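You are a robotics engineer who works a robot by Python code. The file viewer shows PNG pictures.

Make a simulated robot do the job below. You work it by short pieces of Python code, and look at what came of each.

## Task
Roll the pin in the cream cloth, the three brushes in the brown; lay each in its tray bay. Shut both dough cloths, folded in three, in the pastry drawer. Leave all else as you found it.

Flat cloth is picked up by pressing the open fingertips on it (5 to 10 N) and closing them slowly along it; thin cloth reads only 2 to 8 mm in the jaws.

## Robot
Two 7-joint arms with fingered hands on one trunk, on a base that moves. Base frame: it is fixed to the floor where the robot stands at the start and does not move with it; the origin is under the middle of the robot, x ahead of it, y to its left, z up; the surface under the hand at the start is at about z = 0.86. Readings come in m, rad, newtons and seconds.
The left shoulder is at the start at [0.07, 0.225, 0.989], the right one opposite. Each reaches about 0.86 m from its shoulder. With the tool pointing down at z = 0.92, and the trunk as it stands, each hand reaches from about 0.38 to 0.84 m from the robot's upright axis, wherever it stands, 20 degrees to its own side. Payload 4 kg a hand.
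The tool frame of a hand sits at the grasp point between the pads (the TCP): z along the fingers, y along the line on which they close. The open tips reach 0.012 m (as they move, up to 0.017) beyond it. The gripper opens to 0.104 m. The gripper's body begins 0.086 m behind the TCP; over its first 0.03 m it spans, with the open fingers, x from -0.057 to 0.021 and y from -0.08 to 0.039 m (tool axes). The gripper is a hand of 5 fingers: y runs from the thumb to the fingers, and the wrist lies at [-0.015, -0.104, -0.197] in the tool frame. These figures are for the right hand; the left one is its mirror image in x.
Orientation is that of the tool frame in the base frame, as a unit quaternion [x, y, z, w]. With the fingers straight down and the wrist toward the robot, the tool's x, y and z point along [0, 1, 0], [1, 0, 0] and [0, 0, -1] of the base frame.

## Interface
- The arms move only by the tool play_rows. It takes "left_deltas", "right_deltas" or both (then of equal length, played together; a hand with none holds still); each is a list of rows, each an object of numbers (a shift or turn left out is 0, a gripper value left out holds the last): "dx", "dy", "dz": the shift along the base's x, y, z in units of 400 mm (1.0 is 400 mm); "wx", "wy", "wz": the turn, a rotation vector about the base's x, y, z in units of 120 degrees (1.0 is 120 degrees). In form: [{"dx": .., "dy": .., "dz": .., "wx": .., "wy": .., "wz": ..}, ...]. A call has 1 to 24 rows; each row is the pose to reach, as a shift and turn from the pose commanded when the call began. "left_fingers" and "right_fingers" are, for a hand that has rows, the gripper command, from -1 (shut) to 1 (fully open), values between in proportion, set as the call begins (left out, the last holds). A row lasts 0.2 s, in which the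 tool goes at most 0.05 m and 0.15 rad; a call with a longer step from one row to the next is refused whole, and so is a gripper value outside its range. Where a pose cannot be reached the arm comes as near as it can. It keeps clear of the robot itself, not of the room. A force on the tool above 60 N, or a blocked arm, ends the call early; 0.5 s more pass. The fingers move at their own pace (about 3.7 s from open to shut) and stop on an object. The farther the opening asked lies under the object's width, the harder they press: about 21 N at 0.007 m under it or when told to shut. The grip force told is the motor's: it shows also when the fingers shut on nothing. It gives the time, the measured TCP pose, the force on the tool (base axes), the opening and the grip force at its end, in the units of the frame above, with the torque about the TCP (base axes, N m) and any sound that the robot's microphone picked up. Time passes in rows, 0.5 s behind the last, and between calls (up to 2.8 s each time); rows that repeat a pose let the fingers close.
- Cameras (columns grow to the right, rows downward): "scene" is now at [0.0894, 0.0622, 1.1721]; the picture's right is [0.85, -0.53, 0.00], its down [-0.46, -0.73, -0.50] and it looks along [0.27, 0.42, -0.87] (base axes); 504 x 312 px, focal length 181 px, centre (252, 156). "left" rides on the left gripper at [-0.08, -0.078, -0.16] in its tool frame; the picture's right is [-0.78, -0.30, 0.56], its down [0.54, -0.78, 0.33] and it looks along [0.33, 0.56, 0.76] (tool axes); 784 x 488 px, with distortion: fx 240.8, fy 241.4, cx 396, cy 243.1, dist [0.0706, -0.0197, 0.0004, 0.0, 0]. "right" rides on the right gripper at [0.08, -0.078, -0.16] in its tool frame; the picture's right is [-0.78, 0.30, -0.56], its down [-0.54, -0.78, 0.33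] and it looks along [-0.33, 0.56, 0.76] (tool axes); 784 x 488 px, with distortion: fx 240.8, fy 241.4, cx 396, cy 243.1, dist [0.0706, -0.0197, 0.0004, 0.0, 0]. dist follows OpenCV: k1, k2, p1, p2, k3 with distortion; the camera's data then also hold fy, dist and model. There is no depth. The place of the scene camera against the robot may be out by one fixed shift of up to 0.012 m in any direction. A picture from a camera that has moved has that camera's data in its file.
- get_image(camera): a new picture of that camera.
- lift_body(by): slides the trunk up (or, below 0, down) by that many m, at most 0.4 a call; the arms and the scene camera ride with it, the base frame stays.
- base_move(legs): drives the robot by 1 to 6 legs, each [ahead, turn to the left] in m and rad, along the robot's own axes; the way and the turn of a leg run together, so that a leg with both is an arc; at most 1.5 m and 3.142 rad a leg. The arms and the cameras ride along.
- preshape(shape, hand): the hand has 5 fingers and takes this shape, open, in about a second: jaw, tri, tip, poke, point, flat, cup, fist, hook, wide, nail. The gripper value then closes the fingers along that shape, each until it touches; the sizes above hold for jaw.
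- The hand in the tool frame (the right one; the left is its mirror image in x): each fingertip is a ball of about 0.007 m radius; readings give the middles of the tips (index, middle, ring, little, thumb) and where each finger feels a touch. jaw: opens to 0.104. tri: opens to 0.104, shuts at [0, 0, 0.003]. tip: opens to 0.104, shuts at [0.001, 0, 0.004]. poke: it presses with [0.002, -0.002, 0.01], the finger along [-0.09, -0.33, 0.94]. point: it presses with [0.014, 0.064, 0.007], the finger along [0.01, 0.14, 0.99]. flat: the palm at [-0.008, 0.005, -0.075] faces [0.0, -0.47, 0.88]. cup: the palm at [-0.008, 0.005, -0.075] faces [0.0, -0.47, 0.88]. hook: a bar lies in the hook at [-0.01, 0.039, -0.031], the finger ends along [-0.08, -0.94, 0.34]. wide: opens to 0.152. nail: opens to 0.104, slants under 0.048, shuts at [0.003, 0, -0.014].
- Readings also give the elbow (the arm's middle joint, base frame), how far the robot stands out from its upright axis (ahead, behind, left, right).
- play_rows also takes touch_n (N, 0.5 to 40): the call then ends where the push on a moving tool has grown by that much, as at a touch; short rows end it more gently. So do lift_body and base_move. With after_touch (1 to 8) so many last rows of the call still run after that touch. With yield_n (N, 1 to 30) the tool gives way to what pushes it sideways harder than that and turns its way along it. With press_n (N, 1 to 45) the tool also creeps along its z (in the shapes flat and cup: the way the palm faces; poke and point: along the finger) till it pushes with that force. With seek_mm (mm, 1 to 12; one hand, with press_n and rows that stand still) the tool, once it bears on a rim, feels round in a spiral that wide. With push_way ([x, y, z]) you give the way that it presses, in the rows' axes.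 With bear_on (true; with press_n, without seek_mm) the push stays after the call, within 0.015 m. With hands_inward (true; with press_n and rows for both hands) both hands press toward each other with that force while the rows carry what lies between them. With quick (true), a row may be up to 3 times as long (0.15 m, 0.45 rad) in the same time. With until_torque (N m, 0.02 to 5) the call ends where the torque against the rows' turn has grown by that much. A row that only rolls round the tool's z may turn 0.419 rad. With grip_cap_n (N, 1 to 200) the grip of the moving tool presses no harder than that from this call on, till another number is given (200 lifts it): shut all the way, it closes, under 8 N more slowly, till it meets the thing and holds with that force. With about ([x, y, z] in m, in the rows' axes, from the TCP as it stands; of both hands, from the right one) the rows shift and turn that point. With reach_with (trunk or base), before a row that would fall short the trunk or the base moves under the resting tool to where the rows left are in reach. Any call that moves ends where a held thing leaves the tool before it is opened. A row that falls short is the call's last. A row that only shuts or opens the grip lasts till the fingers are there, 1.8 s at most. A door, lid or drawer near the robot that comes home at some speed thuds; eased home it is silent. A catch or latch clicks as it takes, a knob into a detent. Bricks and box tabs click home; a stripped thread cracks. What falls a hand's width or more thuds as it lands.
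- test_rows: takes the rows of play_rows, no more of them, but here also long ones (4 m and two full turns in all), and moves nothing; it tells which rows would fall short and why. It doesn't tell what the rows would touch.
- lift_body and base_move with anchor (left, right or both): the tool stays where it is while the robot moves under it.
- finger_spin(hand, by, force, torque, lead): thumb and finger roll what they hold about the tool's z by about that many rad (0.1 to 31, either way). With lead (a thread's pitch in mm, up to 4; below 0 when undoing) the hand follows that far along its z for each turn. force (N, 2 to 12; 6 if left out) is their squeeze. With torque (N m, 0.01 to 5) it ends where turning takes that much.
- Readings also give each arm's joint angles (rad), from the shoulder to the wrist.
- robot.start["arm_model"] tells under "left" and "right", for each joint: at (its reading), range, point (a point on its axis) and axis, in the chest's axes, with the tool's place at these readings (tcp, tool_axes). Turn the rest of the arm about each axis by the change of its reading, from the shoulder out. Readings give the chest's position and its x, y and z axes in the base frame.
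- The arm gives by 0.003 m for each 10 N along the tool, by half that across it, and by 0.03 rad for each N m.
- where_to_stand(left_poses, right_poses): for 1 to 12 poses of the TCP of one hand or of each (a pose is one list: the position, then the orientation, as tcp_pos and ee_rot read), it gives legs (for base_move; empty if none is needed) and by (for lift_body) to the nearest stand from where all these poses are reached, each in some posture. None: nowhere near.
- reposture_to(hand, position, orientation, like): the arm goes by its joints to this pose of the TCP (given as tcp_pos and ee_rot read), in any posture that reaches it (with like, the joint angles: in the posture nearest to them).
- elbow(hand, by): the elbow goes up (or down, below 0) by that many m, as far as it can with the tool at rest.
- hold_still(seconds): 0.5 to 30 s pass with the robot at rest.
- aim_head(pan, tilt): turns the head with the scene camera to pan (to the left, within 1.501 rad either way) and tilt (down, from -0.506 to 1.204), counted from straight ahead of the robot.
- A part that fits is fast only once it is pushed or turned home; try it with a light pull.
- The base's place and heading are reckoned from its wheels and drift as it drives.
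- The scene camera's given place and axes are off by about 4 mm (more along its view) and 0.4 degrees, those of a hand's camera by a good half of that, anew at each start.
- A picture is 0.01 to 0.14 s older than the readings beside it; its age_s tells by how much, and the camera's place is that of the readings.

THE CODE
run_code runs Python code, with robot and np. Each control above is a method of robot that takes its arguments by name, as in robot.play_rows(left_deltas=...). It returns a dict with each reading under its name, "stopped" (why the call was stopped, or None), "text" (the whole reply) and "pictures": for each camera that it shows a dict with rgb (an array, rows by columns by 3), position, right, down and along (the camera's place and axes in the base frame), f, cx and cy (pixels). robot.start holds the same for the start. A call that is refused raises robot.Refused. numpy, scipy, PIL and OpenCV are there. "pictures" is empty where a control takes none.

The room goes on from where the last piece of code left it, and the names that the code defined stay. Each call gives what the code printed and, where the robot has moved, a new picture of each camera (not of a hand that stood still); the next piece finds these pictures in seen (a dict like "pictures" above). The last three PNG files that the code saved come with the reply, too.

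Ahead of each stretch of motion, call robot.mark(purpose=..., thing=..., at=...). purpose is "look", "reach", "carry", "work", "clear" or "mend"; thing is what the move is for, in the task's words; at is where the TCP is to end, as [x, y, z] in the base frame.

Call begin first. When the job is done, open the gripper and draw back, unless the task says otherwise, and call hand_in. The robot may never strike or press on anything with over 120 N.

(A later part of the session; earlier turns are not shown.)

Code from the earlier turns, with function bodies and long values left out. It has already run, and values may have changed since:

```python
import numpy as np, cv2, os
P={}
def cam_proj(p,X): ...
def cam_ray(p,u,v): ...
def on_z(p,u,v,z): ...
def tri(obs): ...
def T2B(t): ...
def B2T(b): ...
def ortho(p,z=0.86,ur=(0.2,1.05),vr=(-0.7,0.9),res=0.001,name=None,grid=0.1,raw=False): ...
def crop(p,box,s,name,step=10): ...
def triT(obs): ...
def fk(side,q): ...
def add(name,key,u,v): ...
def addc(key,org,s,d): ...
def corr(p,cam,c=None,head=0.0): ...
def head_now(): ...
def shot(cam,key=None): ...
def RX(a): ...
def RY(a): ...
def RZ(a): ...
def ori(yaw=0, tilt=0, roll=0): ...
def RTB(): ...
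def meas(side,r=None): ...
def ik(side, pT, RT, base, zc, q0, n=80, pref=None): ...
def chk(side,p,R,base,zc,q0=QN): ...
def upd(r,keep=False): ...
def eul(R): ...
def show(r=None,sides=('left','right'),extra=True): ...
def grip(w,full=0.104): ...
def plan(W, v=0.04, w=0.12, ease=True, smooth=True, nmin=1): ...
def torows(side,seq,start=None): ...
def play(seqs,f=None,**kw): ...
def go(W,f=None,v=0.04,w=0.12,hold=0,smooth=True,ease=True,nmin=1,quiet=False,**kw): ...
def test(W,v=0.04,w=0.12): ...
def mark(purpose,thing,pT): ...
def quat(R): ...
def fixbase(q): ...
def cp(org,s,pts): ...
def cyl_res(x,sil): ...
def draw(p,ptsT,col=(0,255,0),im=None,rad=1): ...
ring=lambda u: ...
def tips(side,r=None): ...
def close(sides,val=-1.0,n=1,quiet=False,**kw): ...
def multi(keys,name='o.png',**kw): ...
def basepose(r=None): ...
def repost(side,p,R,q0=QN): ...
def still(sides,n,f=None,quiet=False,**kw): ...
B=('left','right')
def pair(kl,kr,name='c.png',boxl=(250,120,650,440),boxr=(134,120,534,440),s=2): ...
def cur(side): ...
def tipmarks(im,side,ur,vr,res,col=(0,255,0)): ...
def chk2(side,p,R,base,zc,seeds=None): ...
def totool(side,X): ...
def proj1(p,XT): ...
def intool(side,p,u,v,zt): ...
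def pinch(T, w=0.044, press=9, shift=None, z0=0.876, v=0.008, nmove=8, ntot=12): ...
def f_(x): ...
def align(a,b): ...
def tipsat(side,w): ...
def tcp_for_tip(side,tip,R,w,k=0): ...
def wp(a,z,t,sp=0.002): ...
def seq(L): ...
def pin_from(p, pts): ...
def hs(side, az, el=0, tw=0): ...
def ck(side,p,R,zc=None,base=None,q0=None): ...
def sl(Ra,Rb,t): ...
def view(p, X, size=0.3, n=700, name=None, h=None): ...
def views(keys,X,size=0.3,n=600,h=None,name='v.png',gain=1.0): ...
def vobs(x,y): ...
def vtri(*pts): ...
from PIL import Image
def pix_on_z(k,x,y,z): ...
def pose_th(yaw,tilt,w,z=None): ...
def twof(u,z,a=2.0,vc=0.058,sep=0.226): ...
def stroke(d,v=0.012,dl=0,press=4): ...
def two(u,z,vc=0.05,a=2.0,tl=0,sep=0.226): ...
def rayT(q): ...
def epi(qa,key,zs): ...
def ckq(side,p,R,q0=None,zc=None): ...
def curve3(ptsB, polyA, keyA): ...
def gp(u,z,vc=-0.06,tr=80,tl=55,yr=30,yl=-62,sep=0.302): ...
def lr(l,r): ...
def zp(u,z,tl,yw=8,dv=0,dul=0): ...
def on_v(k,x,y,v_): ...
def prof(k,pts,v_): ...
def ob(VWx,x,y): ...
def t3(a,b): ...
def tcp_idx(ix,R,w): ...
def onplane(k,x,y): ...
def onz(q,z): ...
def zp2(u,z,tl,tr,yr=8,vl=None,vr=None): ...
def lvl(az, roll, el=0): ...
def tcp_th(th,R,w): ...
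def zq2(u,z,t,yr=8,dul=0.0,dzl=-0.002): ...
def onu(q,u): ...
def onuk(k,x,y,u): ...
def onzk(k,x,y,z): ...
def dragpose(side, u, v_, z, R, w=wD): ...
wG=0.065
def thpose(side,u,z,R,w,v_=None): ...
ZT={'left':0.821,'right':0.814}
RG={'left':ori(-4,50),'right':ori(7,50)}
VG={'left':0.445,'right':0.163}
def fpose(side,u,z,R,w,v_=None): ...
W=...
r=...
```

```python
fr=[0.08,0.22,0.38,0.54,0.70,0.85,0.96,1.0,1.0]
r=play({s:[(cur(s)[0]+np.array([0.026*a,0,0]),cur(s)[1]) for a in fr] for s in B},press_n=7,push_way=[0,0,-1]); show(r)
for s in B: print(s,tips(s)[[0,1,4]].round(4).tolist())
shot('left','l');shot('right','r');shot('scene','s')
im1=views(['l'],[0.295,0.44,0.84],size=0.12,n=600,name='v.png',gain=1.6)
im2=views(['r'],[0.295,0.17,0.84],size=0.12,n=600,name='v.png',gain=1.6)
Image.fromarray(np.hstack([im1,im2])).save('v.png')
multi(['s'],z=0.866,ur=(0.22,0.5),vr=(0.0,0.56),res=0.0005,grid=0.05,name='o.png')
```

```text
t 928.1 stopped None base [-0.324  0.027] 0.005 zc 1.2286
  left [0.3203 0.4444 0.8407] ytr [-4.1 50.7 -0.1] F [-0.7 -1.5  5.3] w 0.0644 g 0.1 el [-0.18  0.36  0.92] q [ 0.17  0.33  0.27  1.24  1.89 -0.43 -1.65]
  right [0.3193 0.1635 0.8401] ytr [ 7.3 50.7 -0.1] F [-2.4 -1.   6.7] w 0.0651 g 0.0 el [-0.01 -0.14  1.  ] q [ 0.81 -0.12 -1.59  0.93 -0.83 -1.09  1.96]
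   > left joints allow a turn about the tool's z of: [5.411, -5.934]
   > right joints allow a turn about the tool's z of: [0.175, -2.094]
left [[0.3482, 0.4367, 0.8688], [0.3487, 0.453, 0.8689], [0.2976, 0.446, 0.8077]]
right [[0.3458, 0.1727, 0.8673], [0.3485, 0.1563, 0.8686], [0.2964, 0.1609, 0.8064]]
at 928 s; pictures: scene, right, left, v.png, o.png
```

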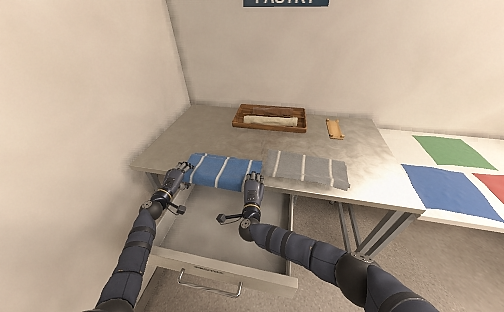

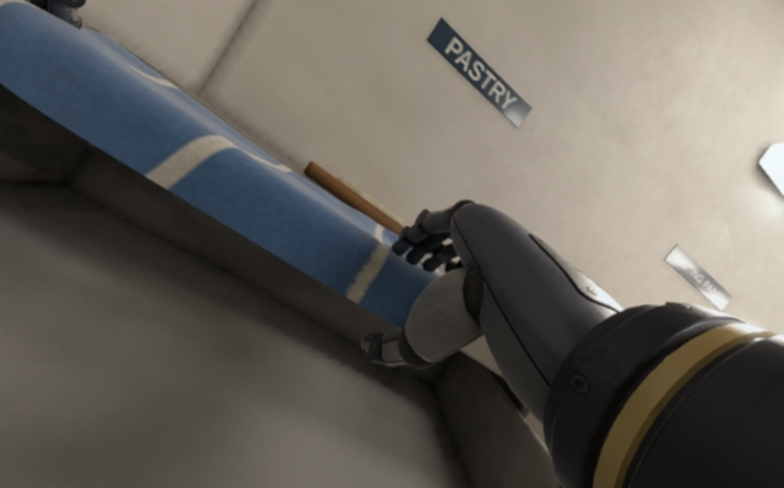

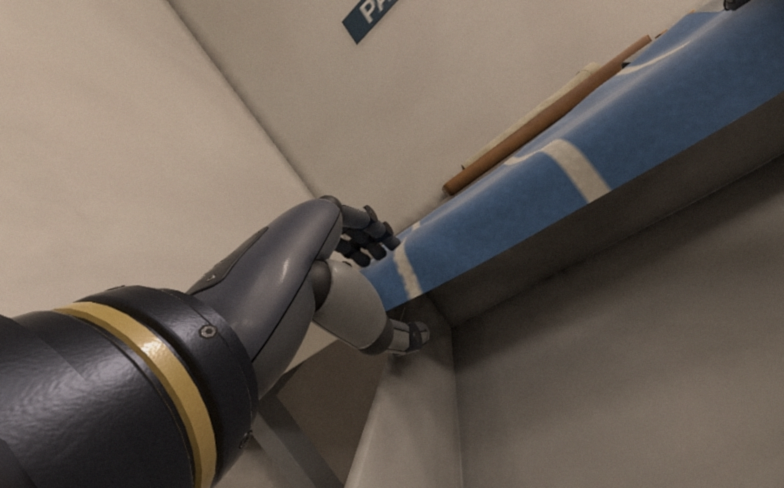

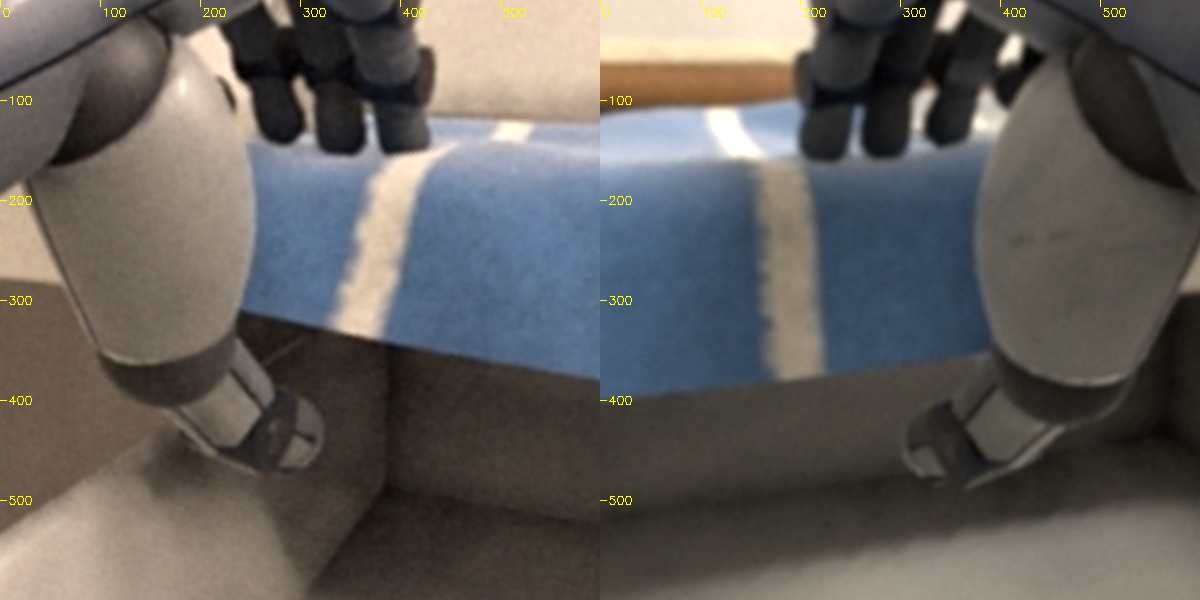

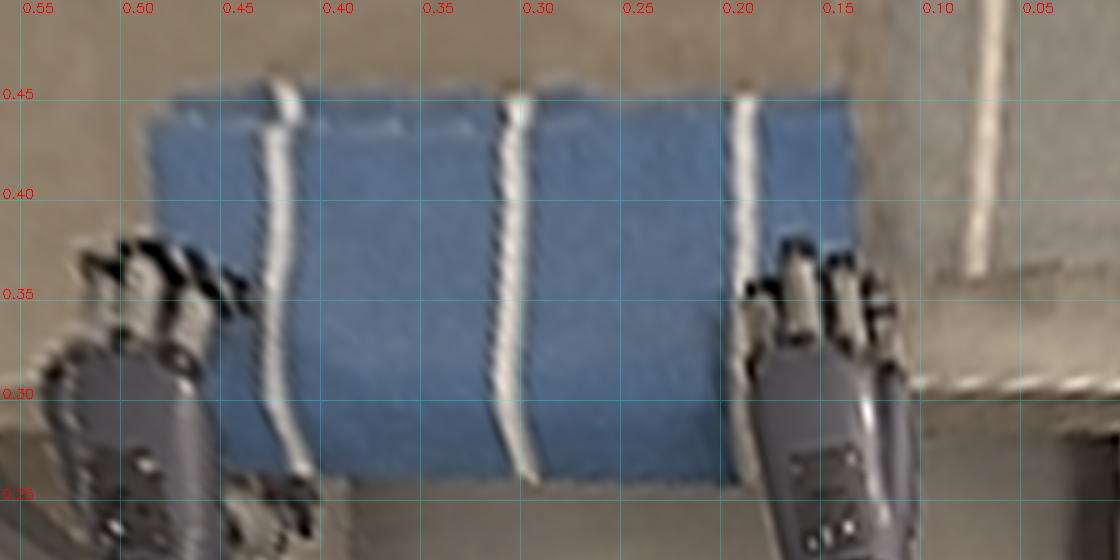

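```python
print('s2',triT([(P['l'],597,196),(P['r'],157,183)]))
mark('reach','blue dough cloth',[0.296,0.31,0.862])
RG={'left':ori(-4,56),'right':ori(7,56)}; VG={'left':0.455,'right':0.163}
W={}
for s in B:
    p,R=cur(s)
    W[s]=[(p+np.array([0.003,0,0.014]),R),thpose(s,0.3005,0.833,sl(R,RG[s],0.5),wG,v_=p[1]+(0.004 if s=='left' else 0)),thpose(s,0.300,0.848,RG[s],wG)]
r=go(W,v=0.007,w=0.04)
for s in B: print(s,tips(s)[[0,1,4]].round(4).tolist())
shot('left','l');shot('right','r');shot('scene','s')
im1=views(['l'],[0.295,0.45,0.855],size=0.12,n=600,name='v.png',gain=1.6)
im2=views(['r'],[0.295,0.165,0.855],size=0.12,n=600,name='v.png',gain=1.6)
Image.fromarray(np.hstack([im1,im2])).save('v.png')
```

```text
s2 (array([0.2911, 0.3123, 0.8304]), array([2.8, 2.9]))
t 930.3 stopped None base [-0.324  0.027] 0.005 zc 1.2286
  left [0.3221 0.4557 0.8776] ytr [-3.3 55.3 -0.6] F [ 1.7 -1.8  1.3] w 0.0651 g 0.1 el [-0.18  0.36  0.92] q [ 0.16  0.32  0.32  1.3   1.92 -0.46 -1.66]
  right [0.3228 0.1619 0.8784] ytr [ 6.1 55.2  0.6] F [-0.7 -0.8 -0.5] w 0.0655 g 0.1 el [-0.01 -0.15  1.01] q [ 0.83 -0.08 -1.57  1.04 -0.87 -1.15  1.92]
   > left joints allow a turn about the tool's z of: [5.585, -5.934]
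   > right joints allow a turn about the tool's z of: [0.349, -2.094]
left [[0.3477, 0.4485, 0.9079], [0.3482, 0.466, 0.9072], [0.3013, 0.457, 0.8422]]
right [[0.3472, 0.1703, 0.9077], [0.3486, 0.1539, 0.9081], [0.3025, 0.1601, 0.843]]
at 930 s; pictures: scene, right, left, v.png
```

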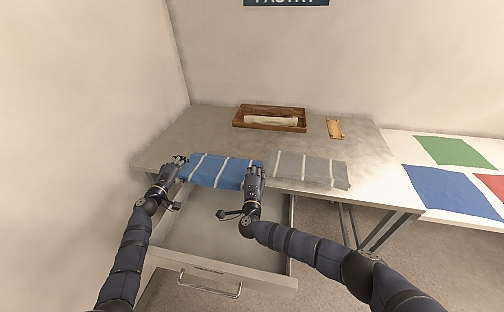

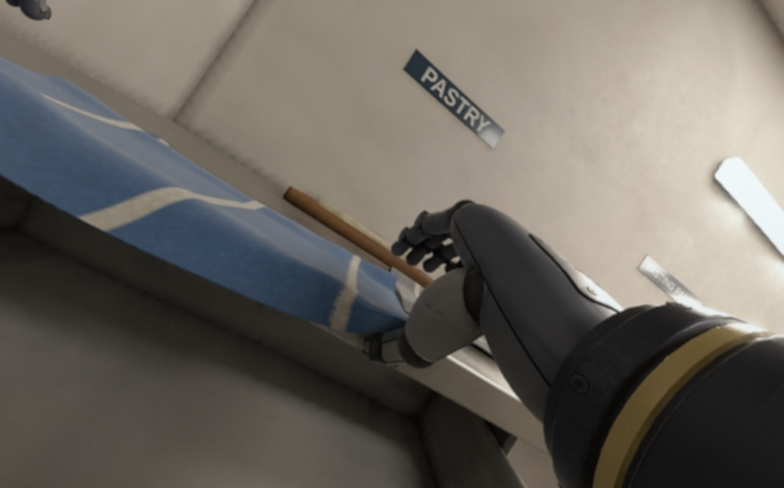

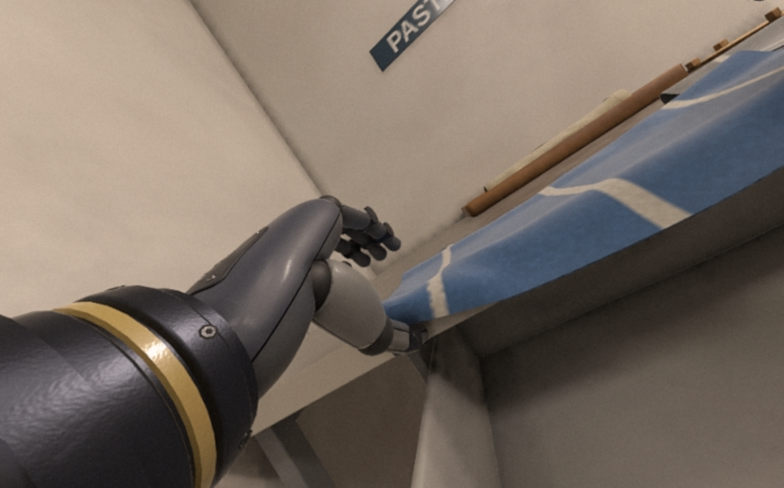

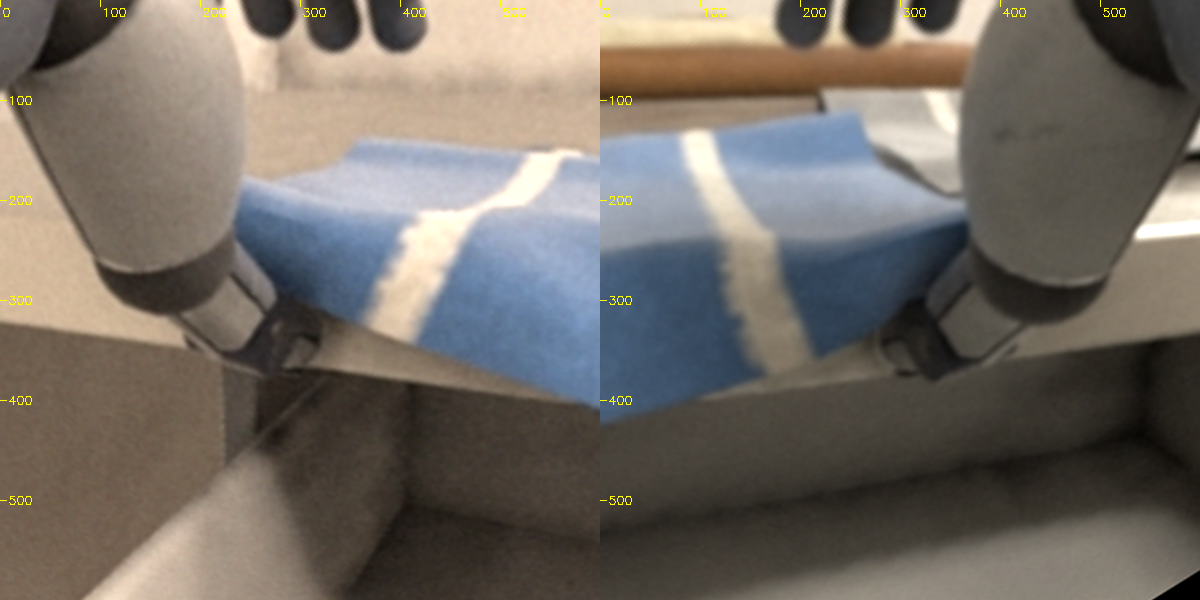

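```python
rows={}
for s in B:
    p,R=cur(s); q=np.array([0.298,p[1],0.869])
    rows[s]=[(p+(q-p)*min(1,(i+1)/10.5),R) for i in range(15)]
r=play(rows,{s:-1 for s in B}); show(r)
for s in B: print(s,np.round(r[s+'_fingertips'],4)[[0,1,2,4]].tolist())
mark('carry','blue dough cloth',[0.12,0.23,0.75])
vL,vR=0.456,0.161
def hp(u,z,t,dv=0,yl=-4,yr=7): return {'left':([u,vL+dv,z],ori(yl,t)),'right':([u,vR+dv,z],ori(yr,t))}
r=go(seq([hp(0.303,0.885,55),hp(0.315,0.915,52)]),v=0.01)
shot('left','l');shot('right','r');shot('scene','s')
im1=views(['l'],[0.32,0.44,0.90],size=0.14,n=600,name='v.png',gain=1.6)
im2=views(['r'],[0.32,0.175,0.90],size=0.14,n=600,name='v.png',gain=1.6)
Image.fromarray(np.hstack([im1,im2])).save('v.png')
```

```text
t 933.9 stopped None base [-0.324  0.027] 0.005 zc 1.2286
  left [0.2969 0.4549 0.8698] ytr [-3.5 55.4 -0.6] F [ 0.8 -3.   1.3] w 0.0 g 21.5 el [-0.21  0.36  0.92] q [ 0.09  0.3   0.36  1.36  1.93 -0.48 -1.67]
  right [0.297  0.1622 0.8703] ytr [ 6.2 55.3  0.6] F [-2.5 -0.8  1.1] w 0.0 g 21.0 el [-0.02 -0.16  1.  ] q [ 0.79 -0.06 -1.58  1.1  -0.9  -1.2   1.9 ]
   > left_mean force: [2.48, -1.74, 1.25]
   > right_mean force: [-1.66, -1.65, 1.01]
   > left joints allow a turn about the tool's z of: [5.585, -5.934]
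   > right joints allow a turn about the tool's z of: [0.349, -2.094]
left [[-0.0053, 0.0019, 0.0045], [0.0133, 0.0024, 0.0037], [0.0265, 0.0005, 0.0008], [0.0006, -0.0112, 0.0042]]
right [[0.008, 0.0056, 0.0051], [-0.0109, 0.005, 0.005], [-0.0276, 0.001, 0.0006], [0.0005, -0.01, 0.0044]]
t 935.7 stopped None base [-0.324  0.027] 0.005 zc 1.2288
  left [0.3163 0.456  0.9142] ytr [-4.3 52.1  0.4] F [ 1.4 -0.4  0.4] w 0.0 g 21.2 el [-0.21  0.42  0.95] q [ 0.09  0.54  0.13  1.47  1.76 -0.25 -1.25]
  right [0.3161 0.161  0.9138] ytr [ 7.2 51.9 -0.6] F [-0.4 -0.8 -1.2] w 0.0 g 20.9 el [ 0.   -0.17  1.02] q [ 0.87 -0.03 -1.51  1.23 -0.74 -1.18  1.74]
   > left joints allow a turn about the tool's z of: [5.061, 0.0]
   > right joints allow a turn about the tool's z of: [0.524, -2.094]
at 936 s; pictures: scene, right, left, v.png
```

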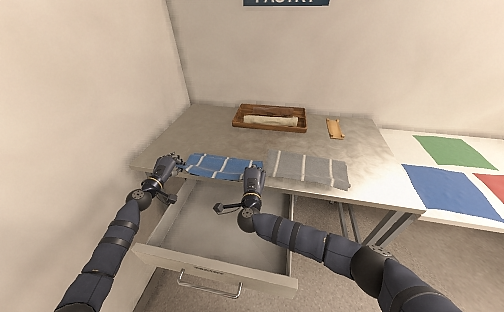

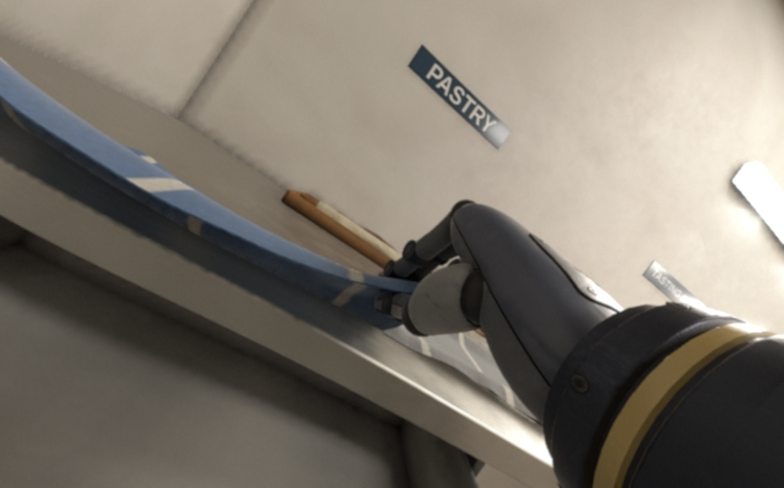

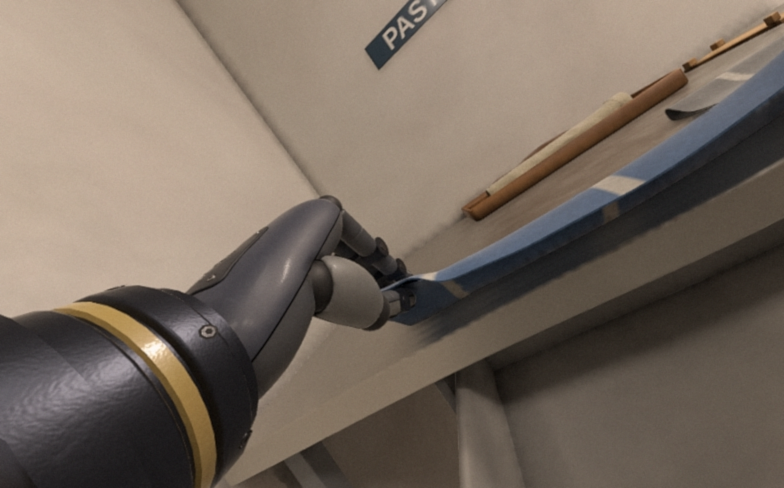

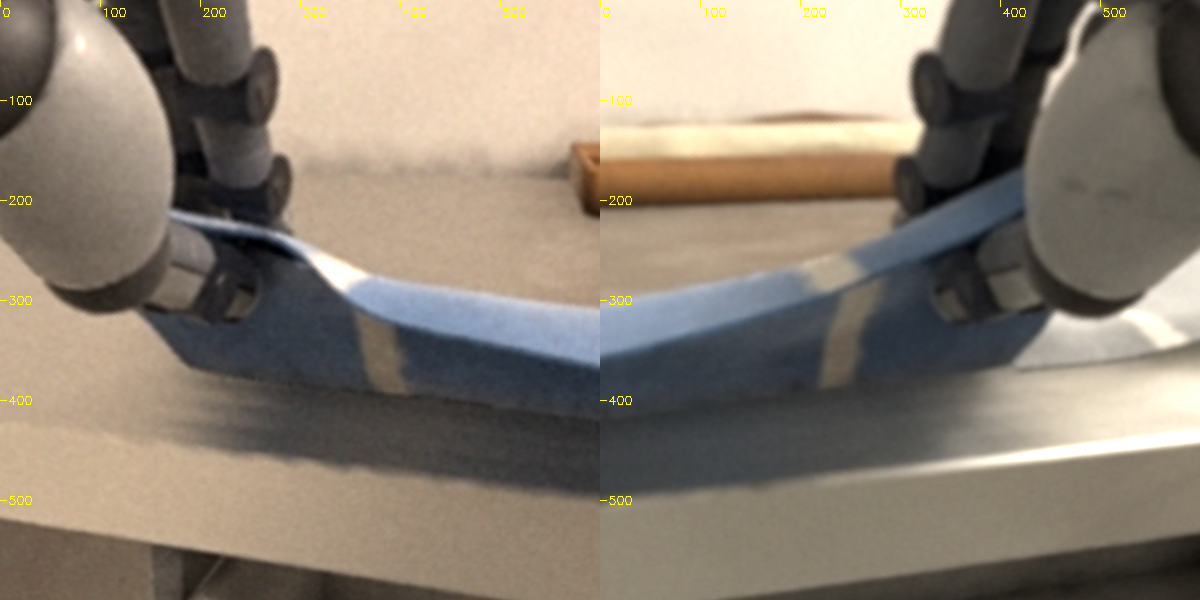

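```python
vL,vR=0.458,0.159
dv=-0.08
L=[hp(0.315,0.975,42),hp(0.29,1.02,32),hp(0.268,1.0,27,dv*0.6),hp(0.27,0.925,25,dv)]
L2=[hp(0.252,0.89,25,dv),hp(0.212,0.866,25,dv),hp(0.168,0.821,22,dv),hp(0.134,0.773,18,dv),hp(0.12,0.747,15,dv)]
r=test(seq(L+L2),v=0.02)
if 'every row is in reach' in r['text']:
    r=go(seq(L),v=0.018,hold=2)
    shot('left','l');shot('right','r');shot('scene','s')
    crop(P['s'],(130,130,330,300),5,'a.png',step=20)
```

```text
TEST 26 every row is in reach
left fingertips at the last pose, as now bent (base frame): [[-0.005, 0.392, 0.744], [-0.01, 0.409, 0.744], [-0.016, 0.423, 0.746], [0.015, 0.447, 0.769], [-0.02, 0.394, 0.74]]
right fingertips at the last pose, as now bent (base frame): [[0.09, 0.124, 0.743], [0.098, 0.107, 0.743], [0.101, 0.089, 0.746], [0.106, 0.075, 0.759], [0.08, 0.111, 0.74]]
t 939.6 stopped None base [-0.324  0.027] 0.005 zc 1.2288
  left [0.2695 0.3779 0.9248] ytr [-3.9 25.  -0.3] F [ 1.  -3.6  1.3] w 0.0 g 20.5 el [-0.2   0.42  0.95] q [ 0.13  0.52  0.08  1.87  0.55 -0.91  0.01]
  right [0.2703 0.0792 0.9242] ytr [ 7.  25.3  0.4] F [-0.5  2.  -1.3] w 0.0 g 20.5 el [ 0.01 -0.25  1.03] q [ 0.89  0.24 -1.31  1.7  -0.1  -1.31  1.28]
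   > left_mean force: [1.9, -2.99, 1.08]
   > right_mean force: [-1.09, 1.74, -1.5]
   > left joints allow a turn about the tool's z of: [3.491, -1.222]
   > right joints allow a turn about the tool's z of: [1.222, -1.222]
at 940 s; pictures: scene, right, left, a.png
```

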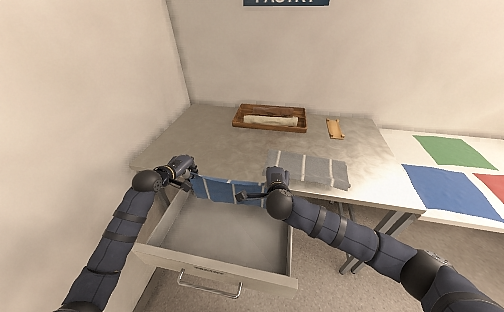

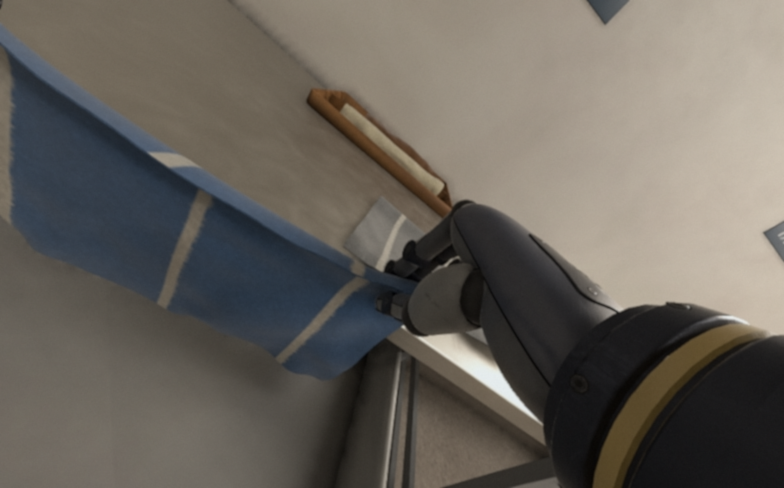

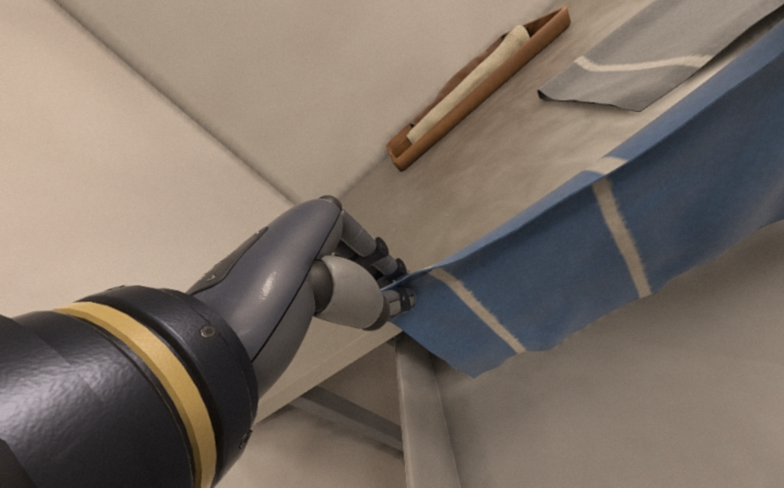

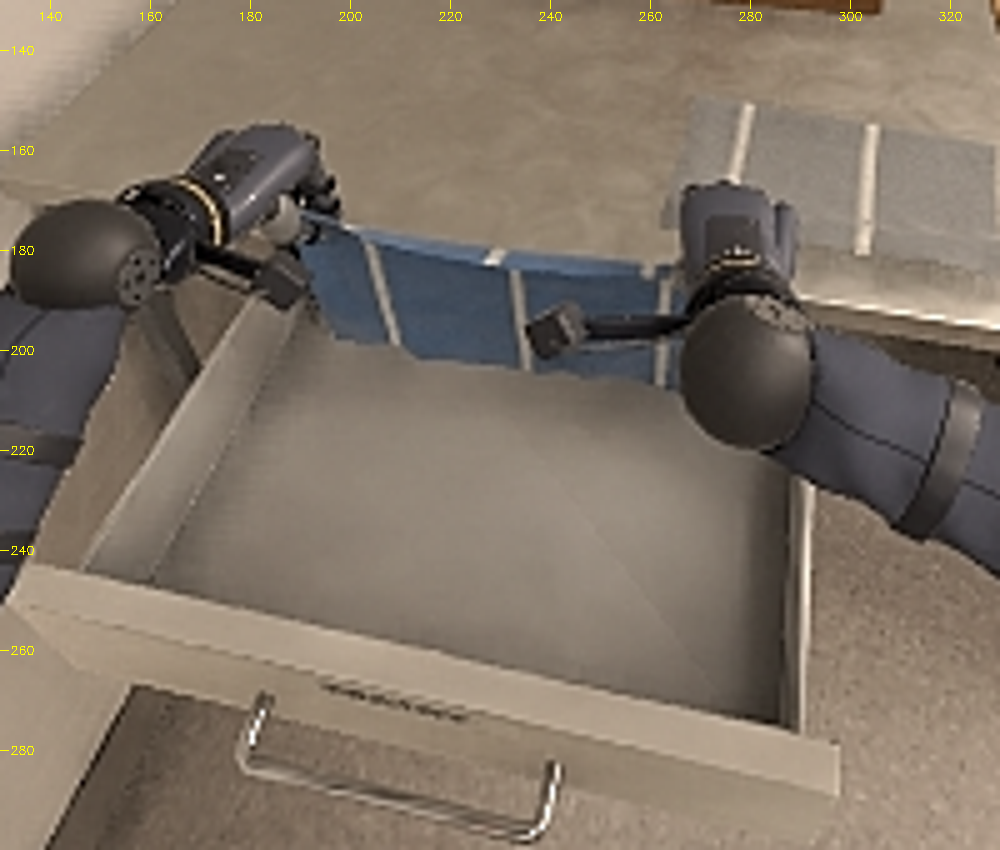

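```python
e2=triT([(P['l'],645,296),(P['r'],163,306),(P['s'],235,204)]); print('s2',e2)
print('s1',triT([(P['l'],521,352),(P['s'],209,199)]),'s3',triT([(P['r'],280,361),(P['s'],262,207)]))
hang=0.9245-e2[0][2]; print('hang',hang)
zt=0.727+hang
L2=[hp(0.252,zt+0.006,25,dv),hp(0.212,zt-0.016,25,dv),hp(0.168,0.821,22,dv),hp(0.134,0.773,18,dv),hp(0.121,0.752,15,dv)]
if 0.14<hang<0.175:
    r=go(seq(L2),v=0.015,hold=1,touch_n=None) if False else go(seq(L2),v=0.015,hold=1)
    shot('left','l');shot('right','r');shot('scene','s')
    crop(P['s'],(130,150,330,300),5,'a.png',step=20)
```

```text
s2 (array([0.2697, 0.2237, 0.7623]), array([2.4, 1.4, 0.5]))
s1 (array([0.2635, 0.3406, 0.7767]), array([2. , 0.4])) s3 (array([0.2718, 0.1062, 0.7676]), array([0.2, 0. ]))
hang 0.1622
t 944.4 stopped None base [-0.324  0.027] 0.005 zc 1.2286
  left [0.1212 0.3781 0.7523] ytr [-3.9 14.8  0.2] F [ 2.4 -3.4  0.8] w 0.0 g 21.1 el [-0.34  0.4   0.94] q [-0.36  0.45  0.13  1.87  0.53 -0.64 -0.09]
  right [0.1205 0.0792 0.7531] ytr [ 7.  15.  -0.2] F [0.  2.  1.3] w 0.0 g 20.8 el [-0.07 -0.26  0.96] q [ 0.57  0.25 -1.51  1.7  -0.32 -1.34  1.48]
   > left joints allow a turn about the tool's z of: [4.538, -0.698]
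   > right joints allow a turn about the tool's z of: [0.873, -1.745]
at 945 s; pictures: scene, right, left, a.png
```

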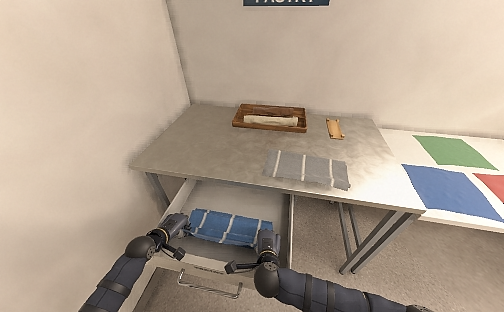

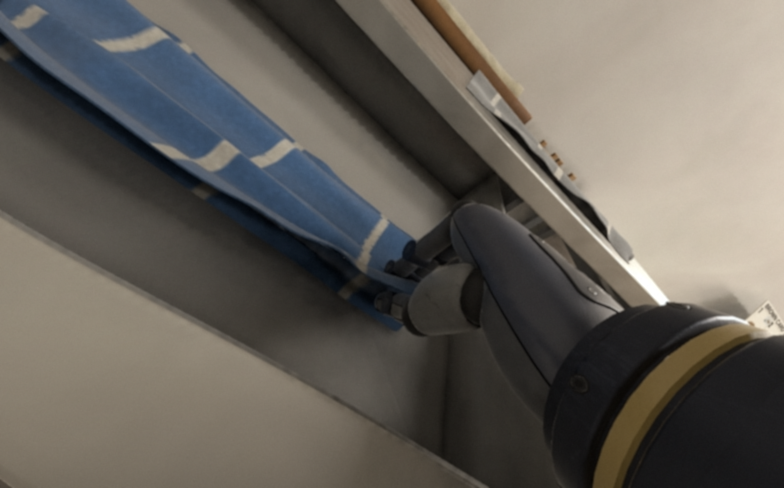

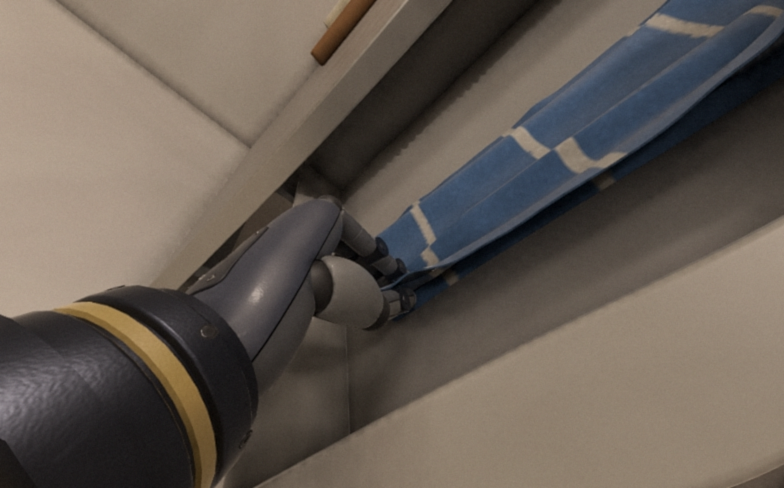

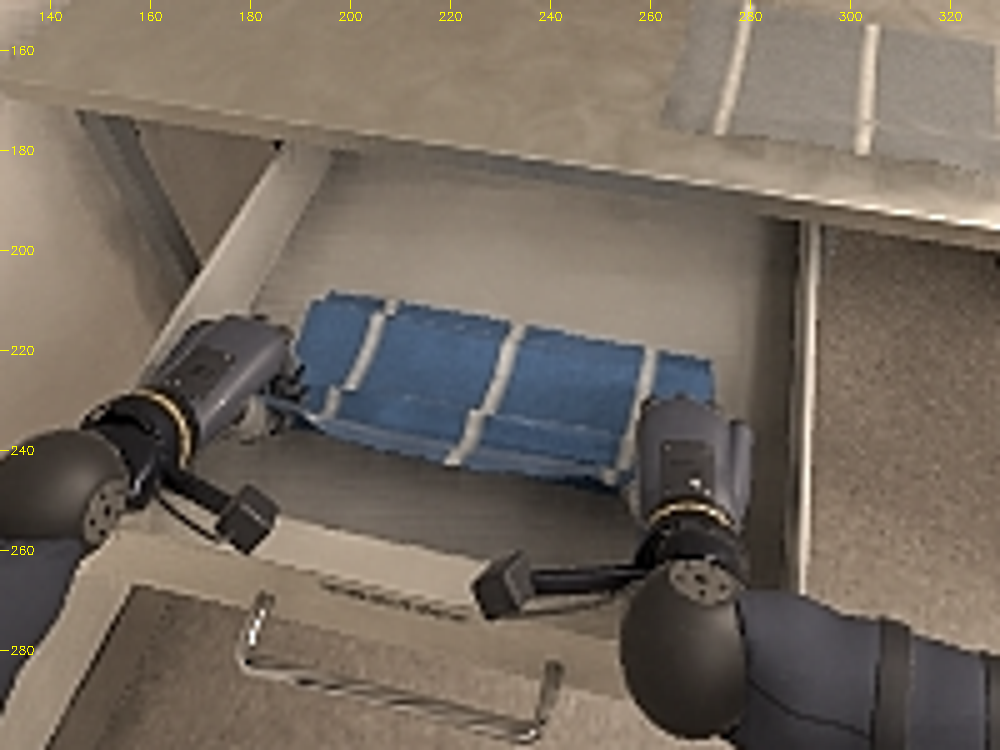

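```python
_=views(['l','r','s'],[0.17,0.228,0.74],size=0.2,n=650,name='v.png',gain=1.7)
```

```text
at 945 s; pictures: v.png
```

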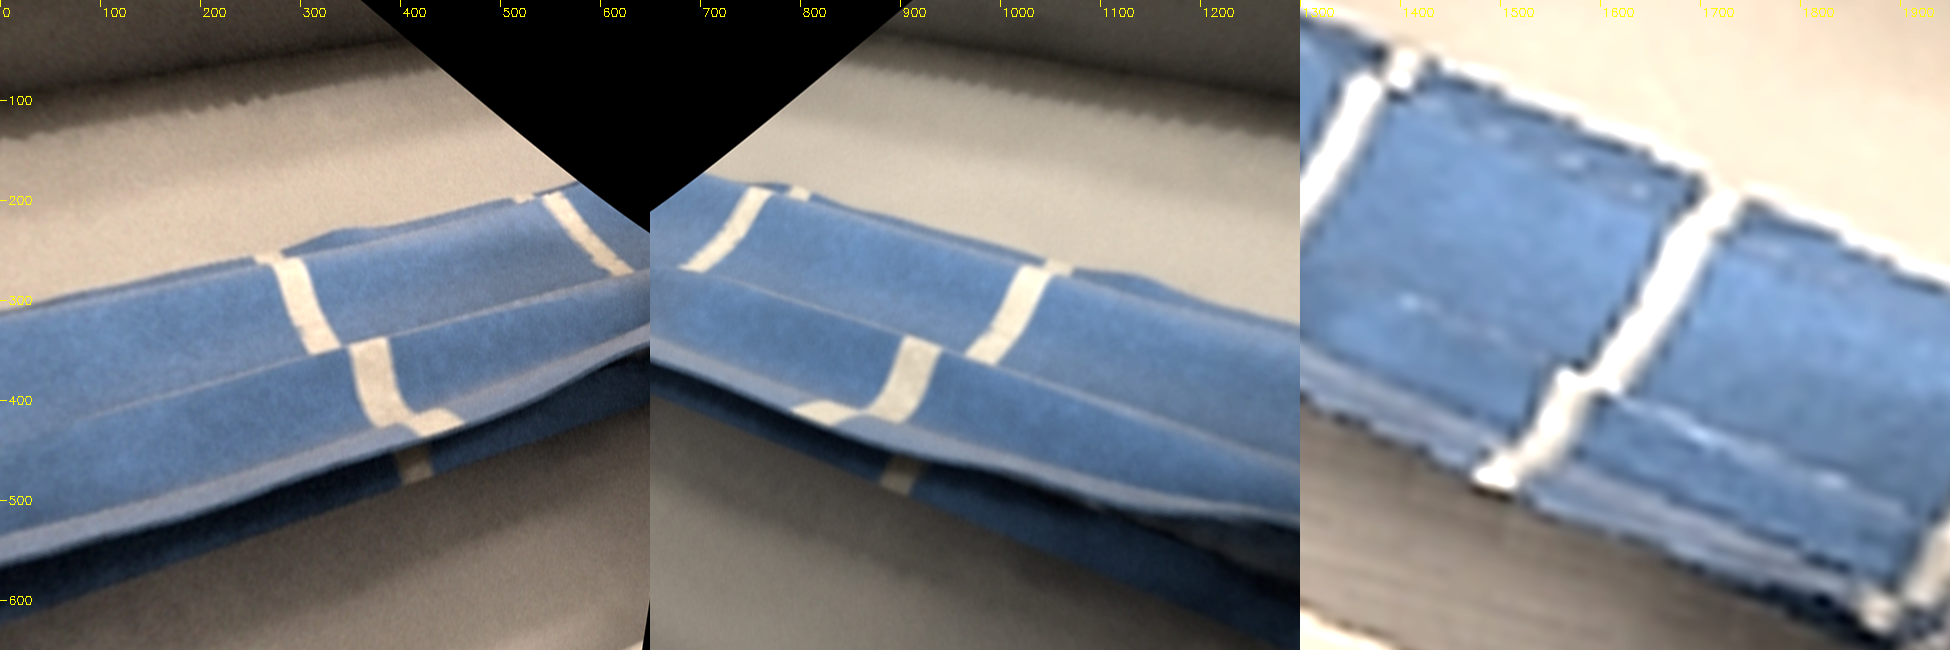

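```python
for n_,a,b in [('far bottom',(265,255),(1060,262)),('second fold',(287,260),(1033,267)),('valley',(324,350),(983,358)),('ridge',(368,341),(922,342)),('dip',(390,420),(880,416)),('top edge',(443,431),(815,418)),('under',(417,478),(895,490))]:
    print(n_,vtri(a,b))
```

```text
far bottom (array([0.2366, 0.224 , 0.7249]), array([0.1, 0.1]))
second fold (array([0.2101, 0.2248, 0.7385]), array([0.2, 0.2]))
valley (array([0.1735, 0.2264, 0.7255]), array([1., 1.]))
ridge (array([0.1391, 0.2286, 0.756 ]), array([1. , 0.9]))
dip (array([0.1201, 0.2311, 0.7446]), array([1.5, 1.5]))
top edge (array([0.0959, 0.2317, 0.7643]), array([1., 1.]))
under (array([0.1144, 0.2245, 0.725 ]), array([1.7, 1.6]))
at 945 s; pictures: none, as the robot has not moved
```

```python
L3=[hp(0.108,0.778,12,dv),hp(0.093,0.763,8,dv),hp(0.086,0.749,6,dv)]
r=test(seq(L3),v=0.008)
if 'every row is in reach' in r['text']:
    r=go(seq(L3),v=0.008,touch_n=9)
    shot('left','l');shot('right','r');shot('scene','s')
    _=views(['l','r','s'],[0.15,0.228,0.74],size=0.24,n=650,name='v.png',gain=1.7)
```

```text
TEST 10 every row is in reach
left fingertips at the last pose, as now bent (base frame): [[-0.038, 0.381, 0.745], [-0.042, 0.398, 0.745], [-0.048, 0.412, 0.748], [-0.014, 0.437, 0.765], [-0.053, 0.382, 0.744]]
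right fingertips at the last pose, as now bent (base frame): [[0.058, 0.112, 0.744], [0.066, 0.095, 0.744], [0.068, 0.077, 0.748], [0.076, 0.064, 0.761], [0.047, 0.099, 0.743]]
t 947.8 stopped None base [-0.324  0.027] 0.005 zc 1.229
  left [0.0854 0.3781 0.7489] ytr [-4.   5.9  0. ] F [ 2.2 -3.3  0. ] w 0.0 g 20.7 el [-0.35  0.41  0.95] q [-0.4   0.48  0.14  1.95  0.52 -0.82 -0.03]
  right [0.0857 0.0784 0.7484] ytr [6.9 5.9 0.1] F [-0.8  3.   0. ] w 0.0 g 21.6 el [-0.08 -0.26  0.95] q [ 0.55  0.25 -1.48  1.76 -0.17 -1.41  1.41]
   > left joints allow a turn about the tool's z of: [3.665, -0.873]
   > right joints allow a turn about the tool's z of: [0.873, -1.571]
at 948 s; pictures: scene, right, left, v.png
```

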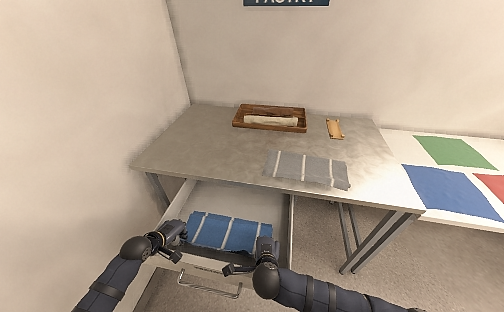

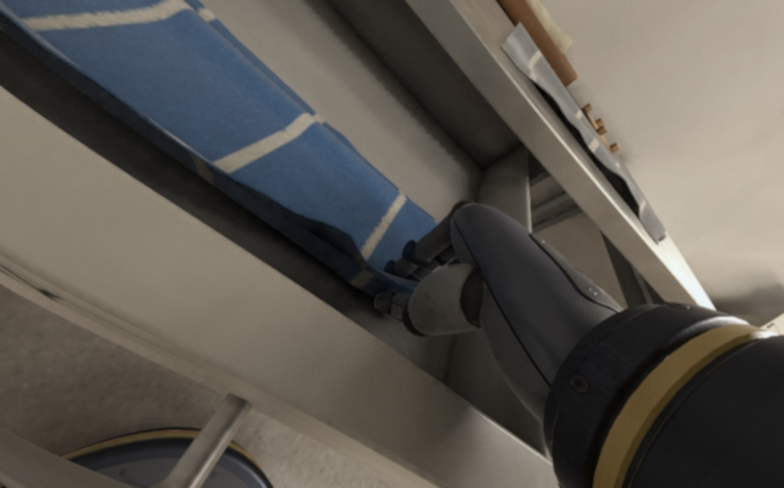

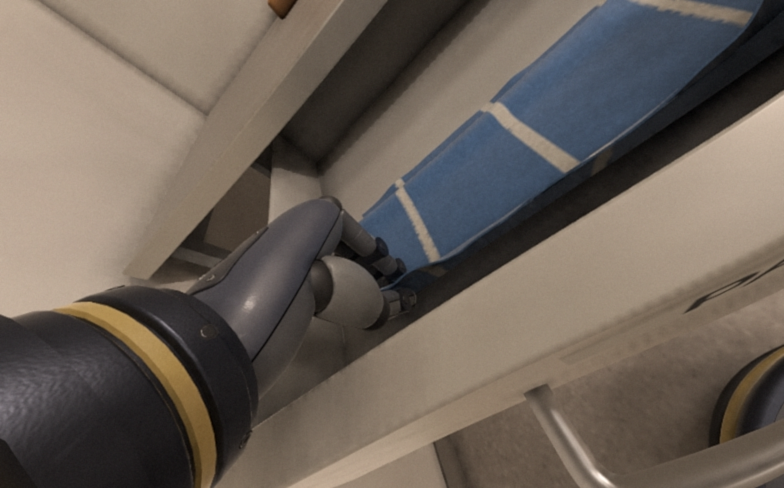

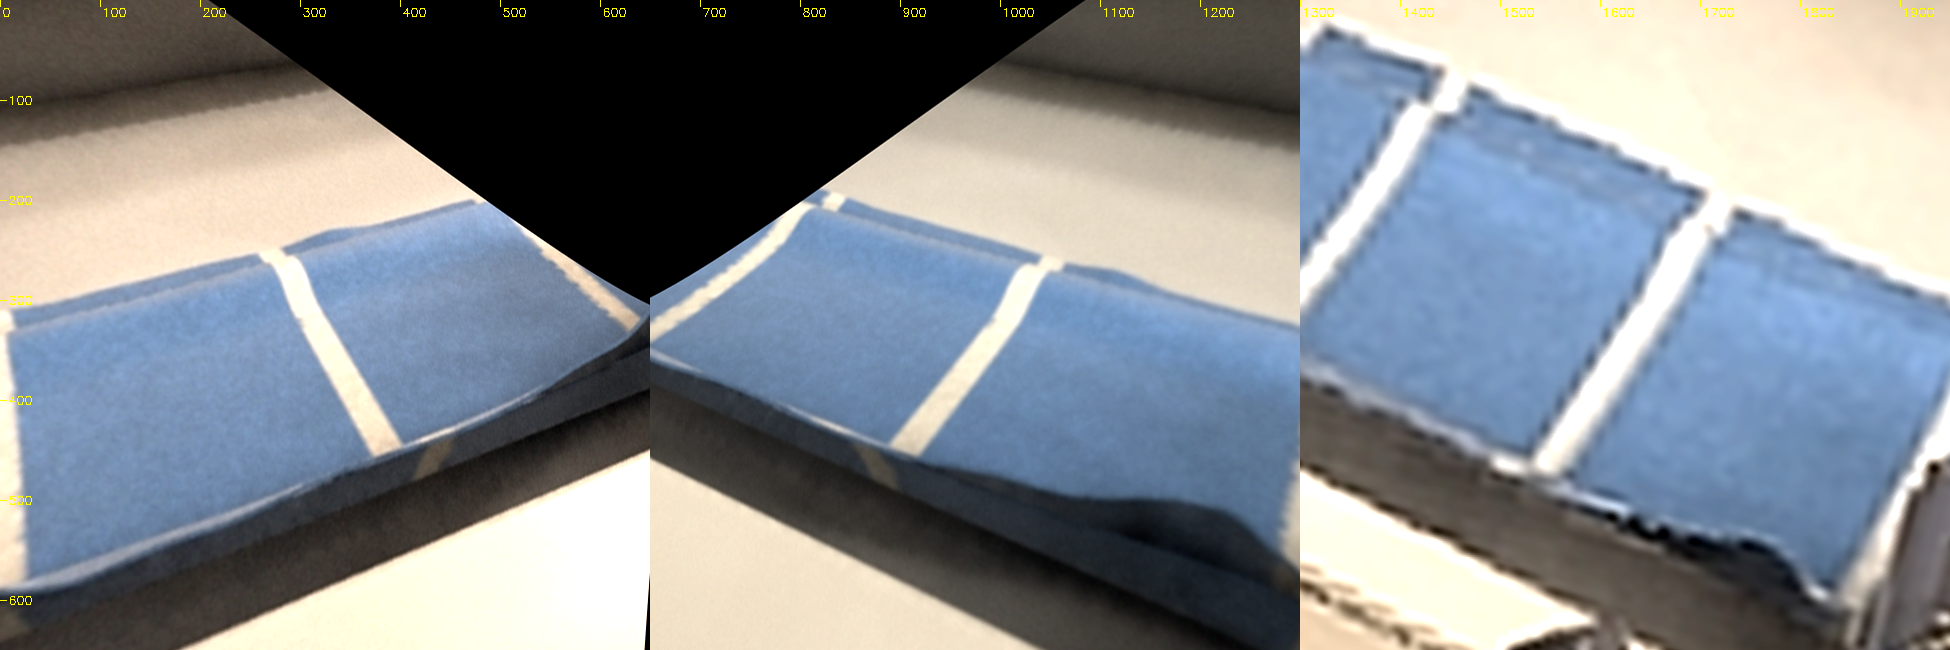

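```python
mark('clear','blue dough cloth',[0.09,0.23,0.87])
offs=[(0,0),(0,0),(-0.001,0.0),(-0.003,0.001),(-0.005,0.003),(-0.008,0.008),(-0.012,0.017),(-0.016,0.03),(-0.018,0.047),(-0.015,0.068),(-0.008,0.09),(0,0.108),(0.006,0.118)]
r=play({s:[(cur(s)[0]+np.array([a,0,b]),cur(s)[1]) for a,b in offs] for s in B},{s:grip(0.028) for s in B}); show(r)
shot('left','l');shot('right','r');shot('scene','s')
multi(['l','r','s'],z=0.73,ur=(0.0,0.3),vr=(-0.05,0.5),res=0.0007,grid=0.05,name='o.png')
```

```text
t 951.7 stopped None base [-0.324  0.027] 0.005 zc 1.2291
  left [0.0917 0.3786 0.8668] ytr [-4.   5.9  0. ] F [ 0.6  0.8 -0.6] w 0.0293 g 0.1 el [-0.33  0.44  0.97] q [-0.35  0.59  0.26  2.22  0.6  -1.15  0.1 ]
  right [0.0922 0.0787 0.8666] ytr [7.  5.9 0.1] F [0.7 0.3 0.3] w 0.0285 g 0.0 el [-0.05 -0.25  0.98] q [ 0.67  0.23 -1.36  2.02 -0.01 -1.7   1.28]
   > left joints allow a turn about the tool's z of: [3.84, -1.92]
   > right joints allow a turn about the tool's z of: [0.524, -4.538]
at 952 s; pictures: scene, right, left, o.png
```

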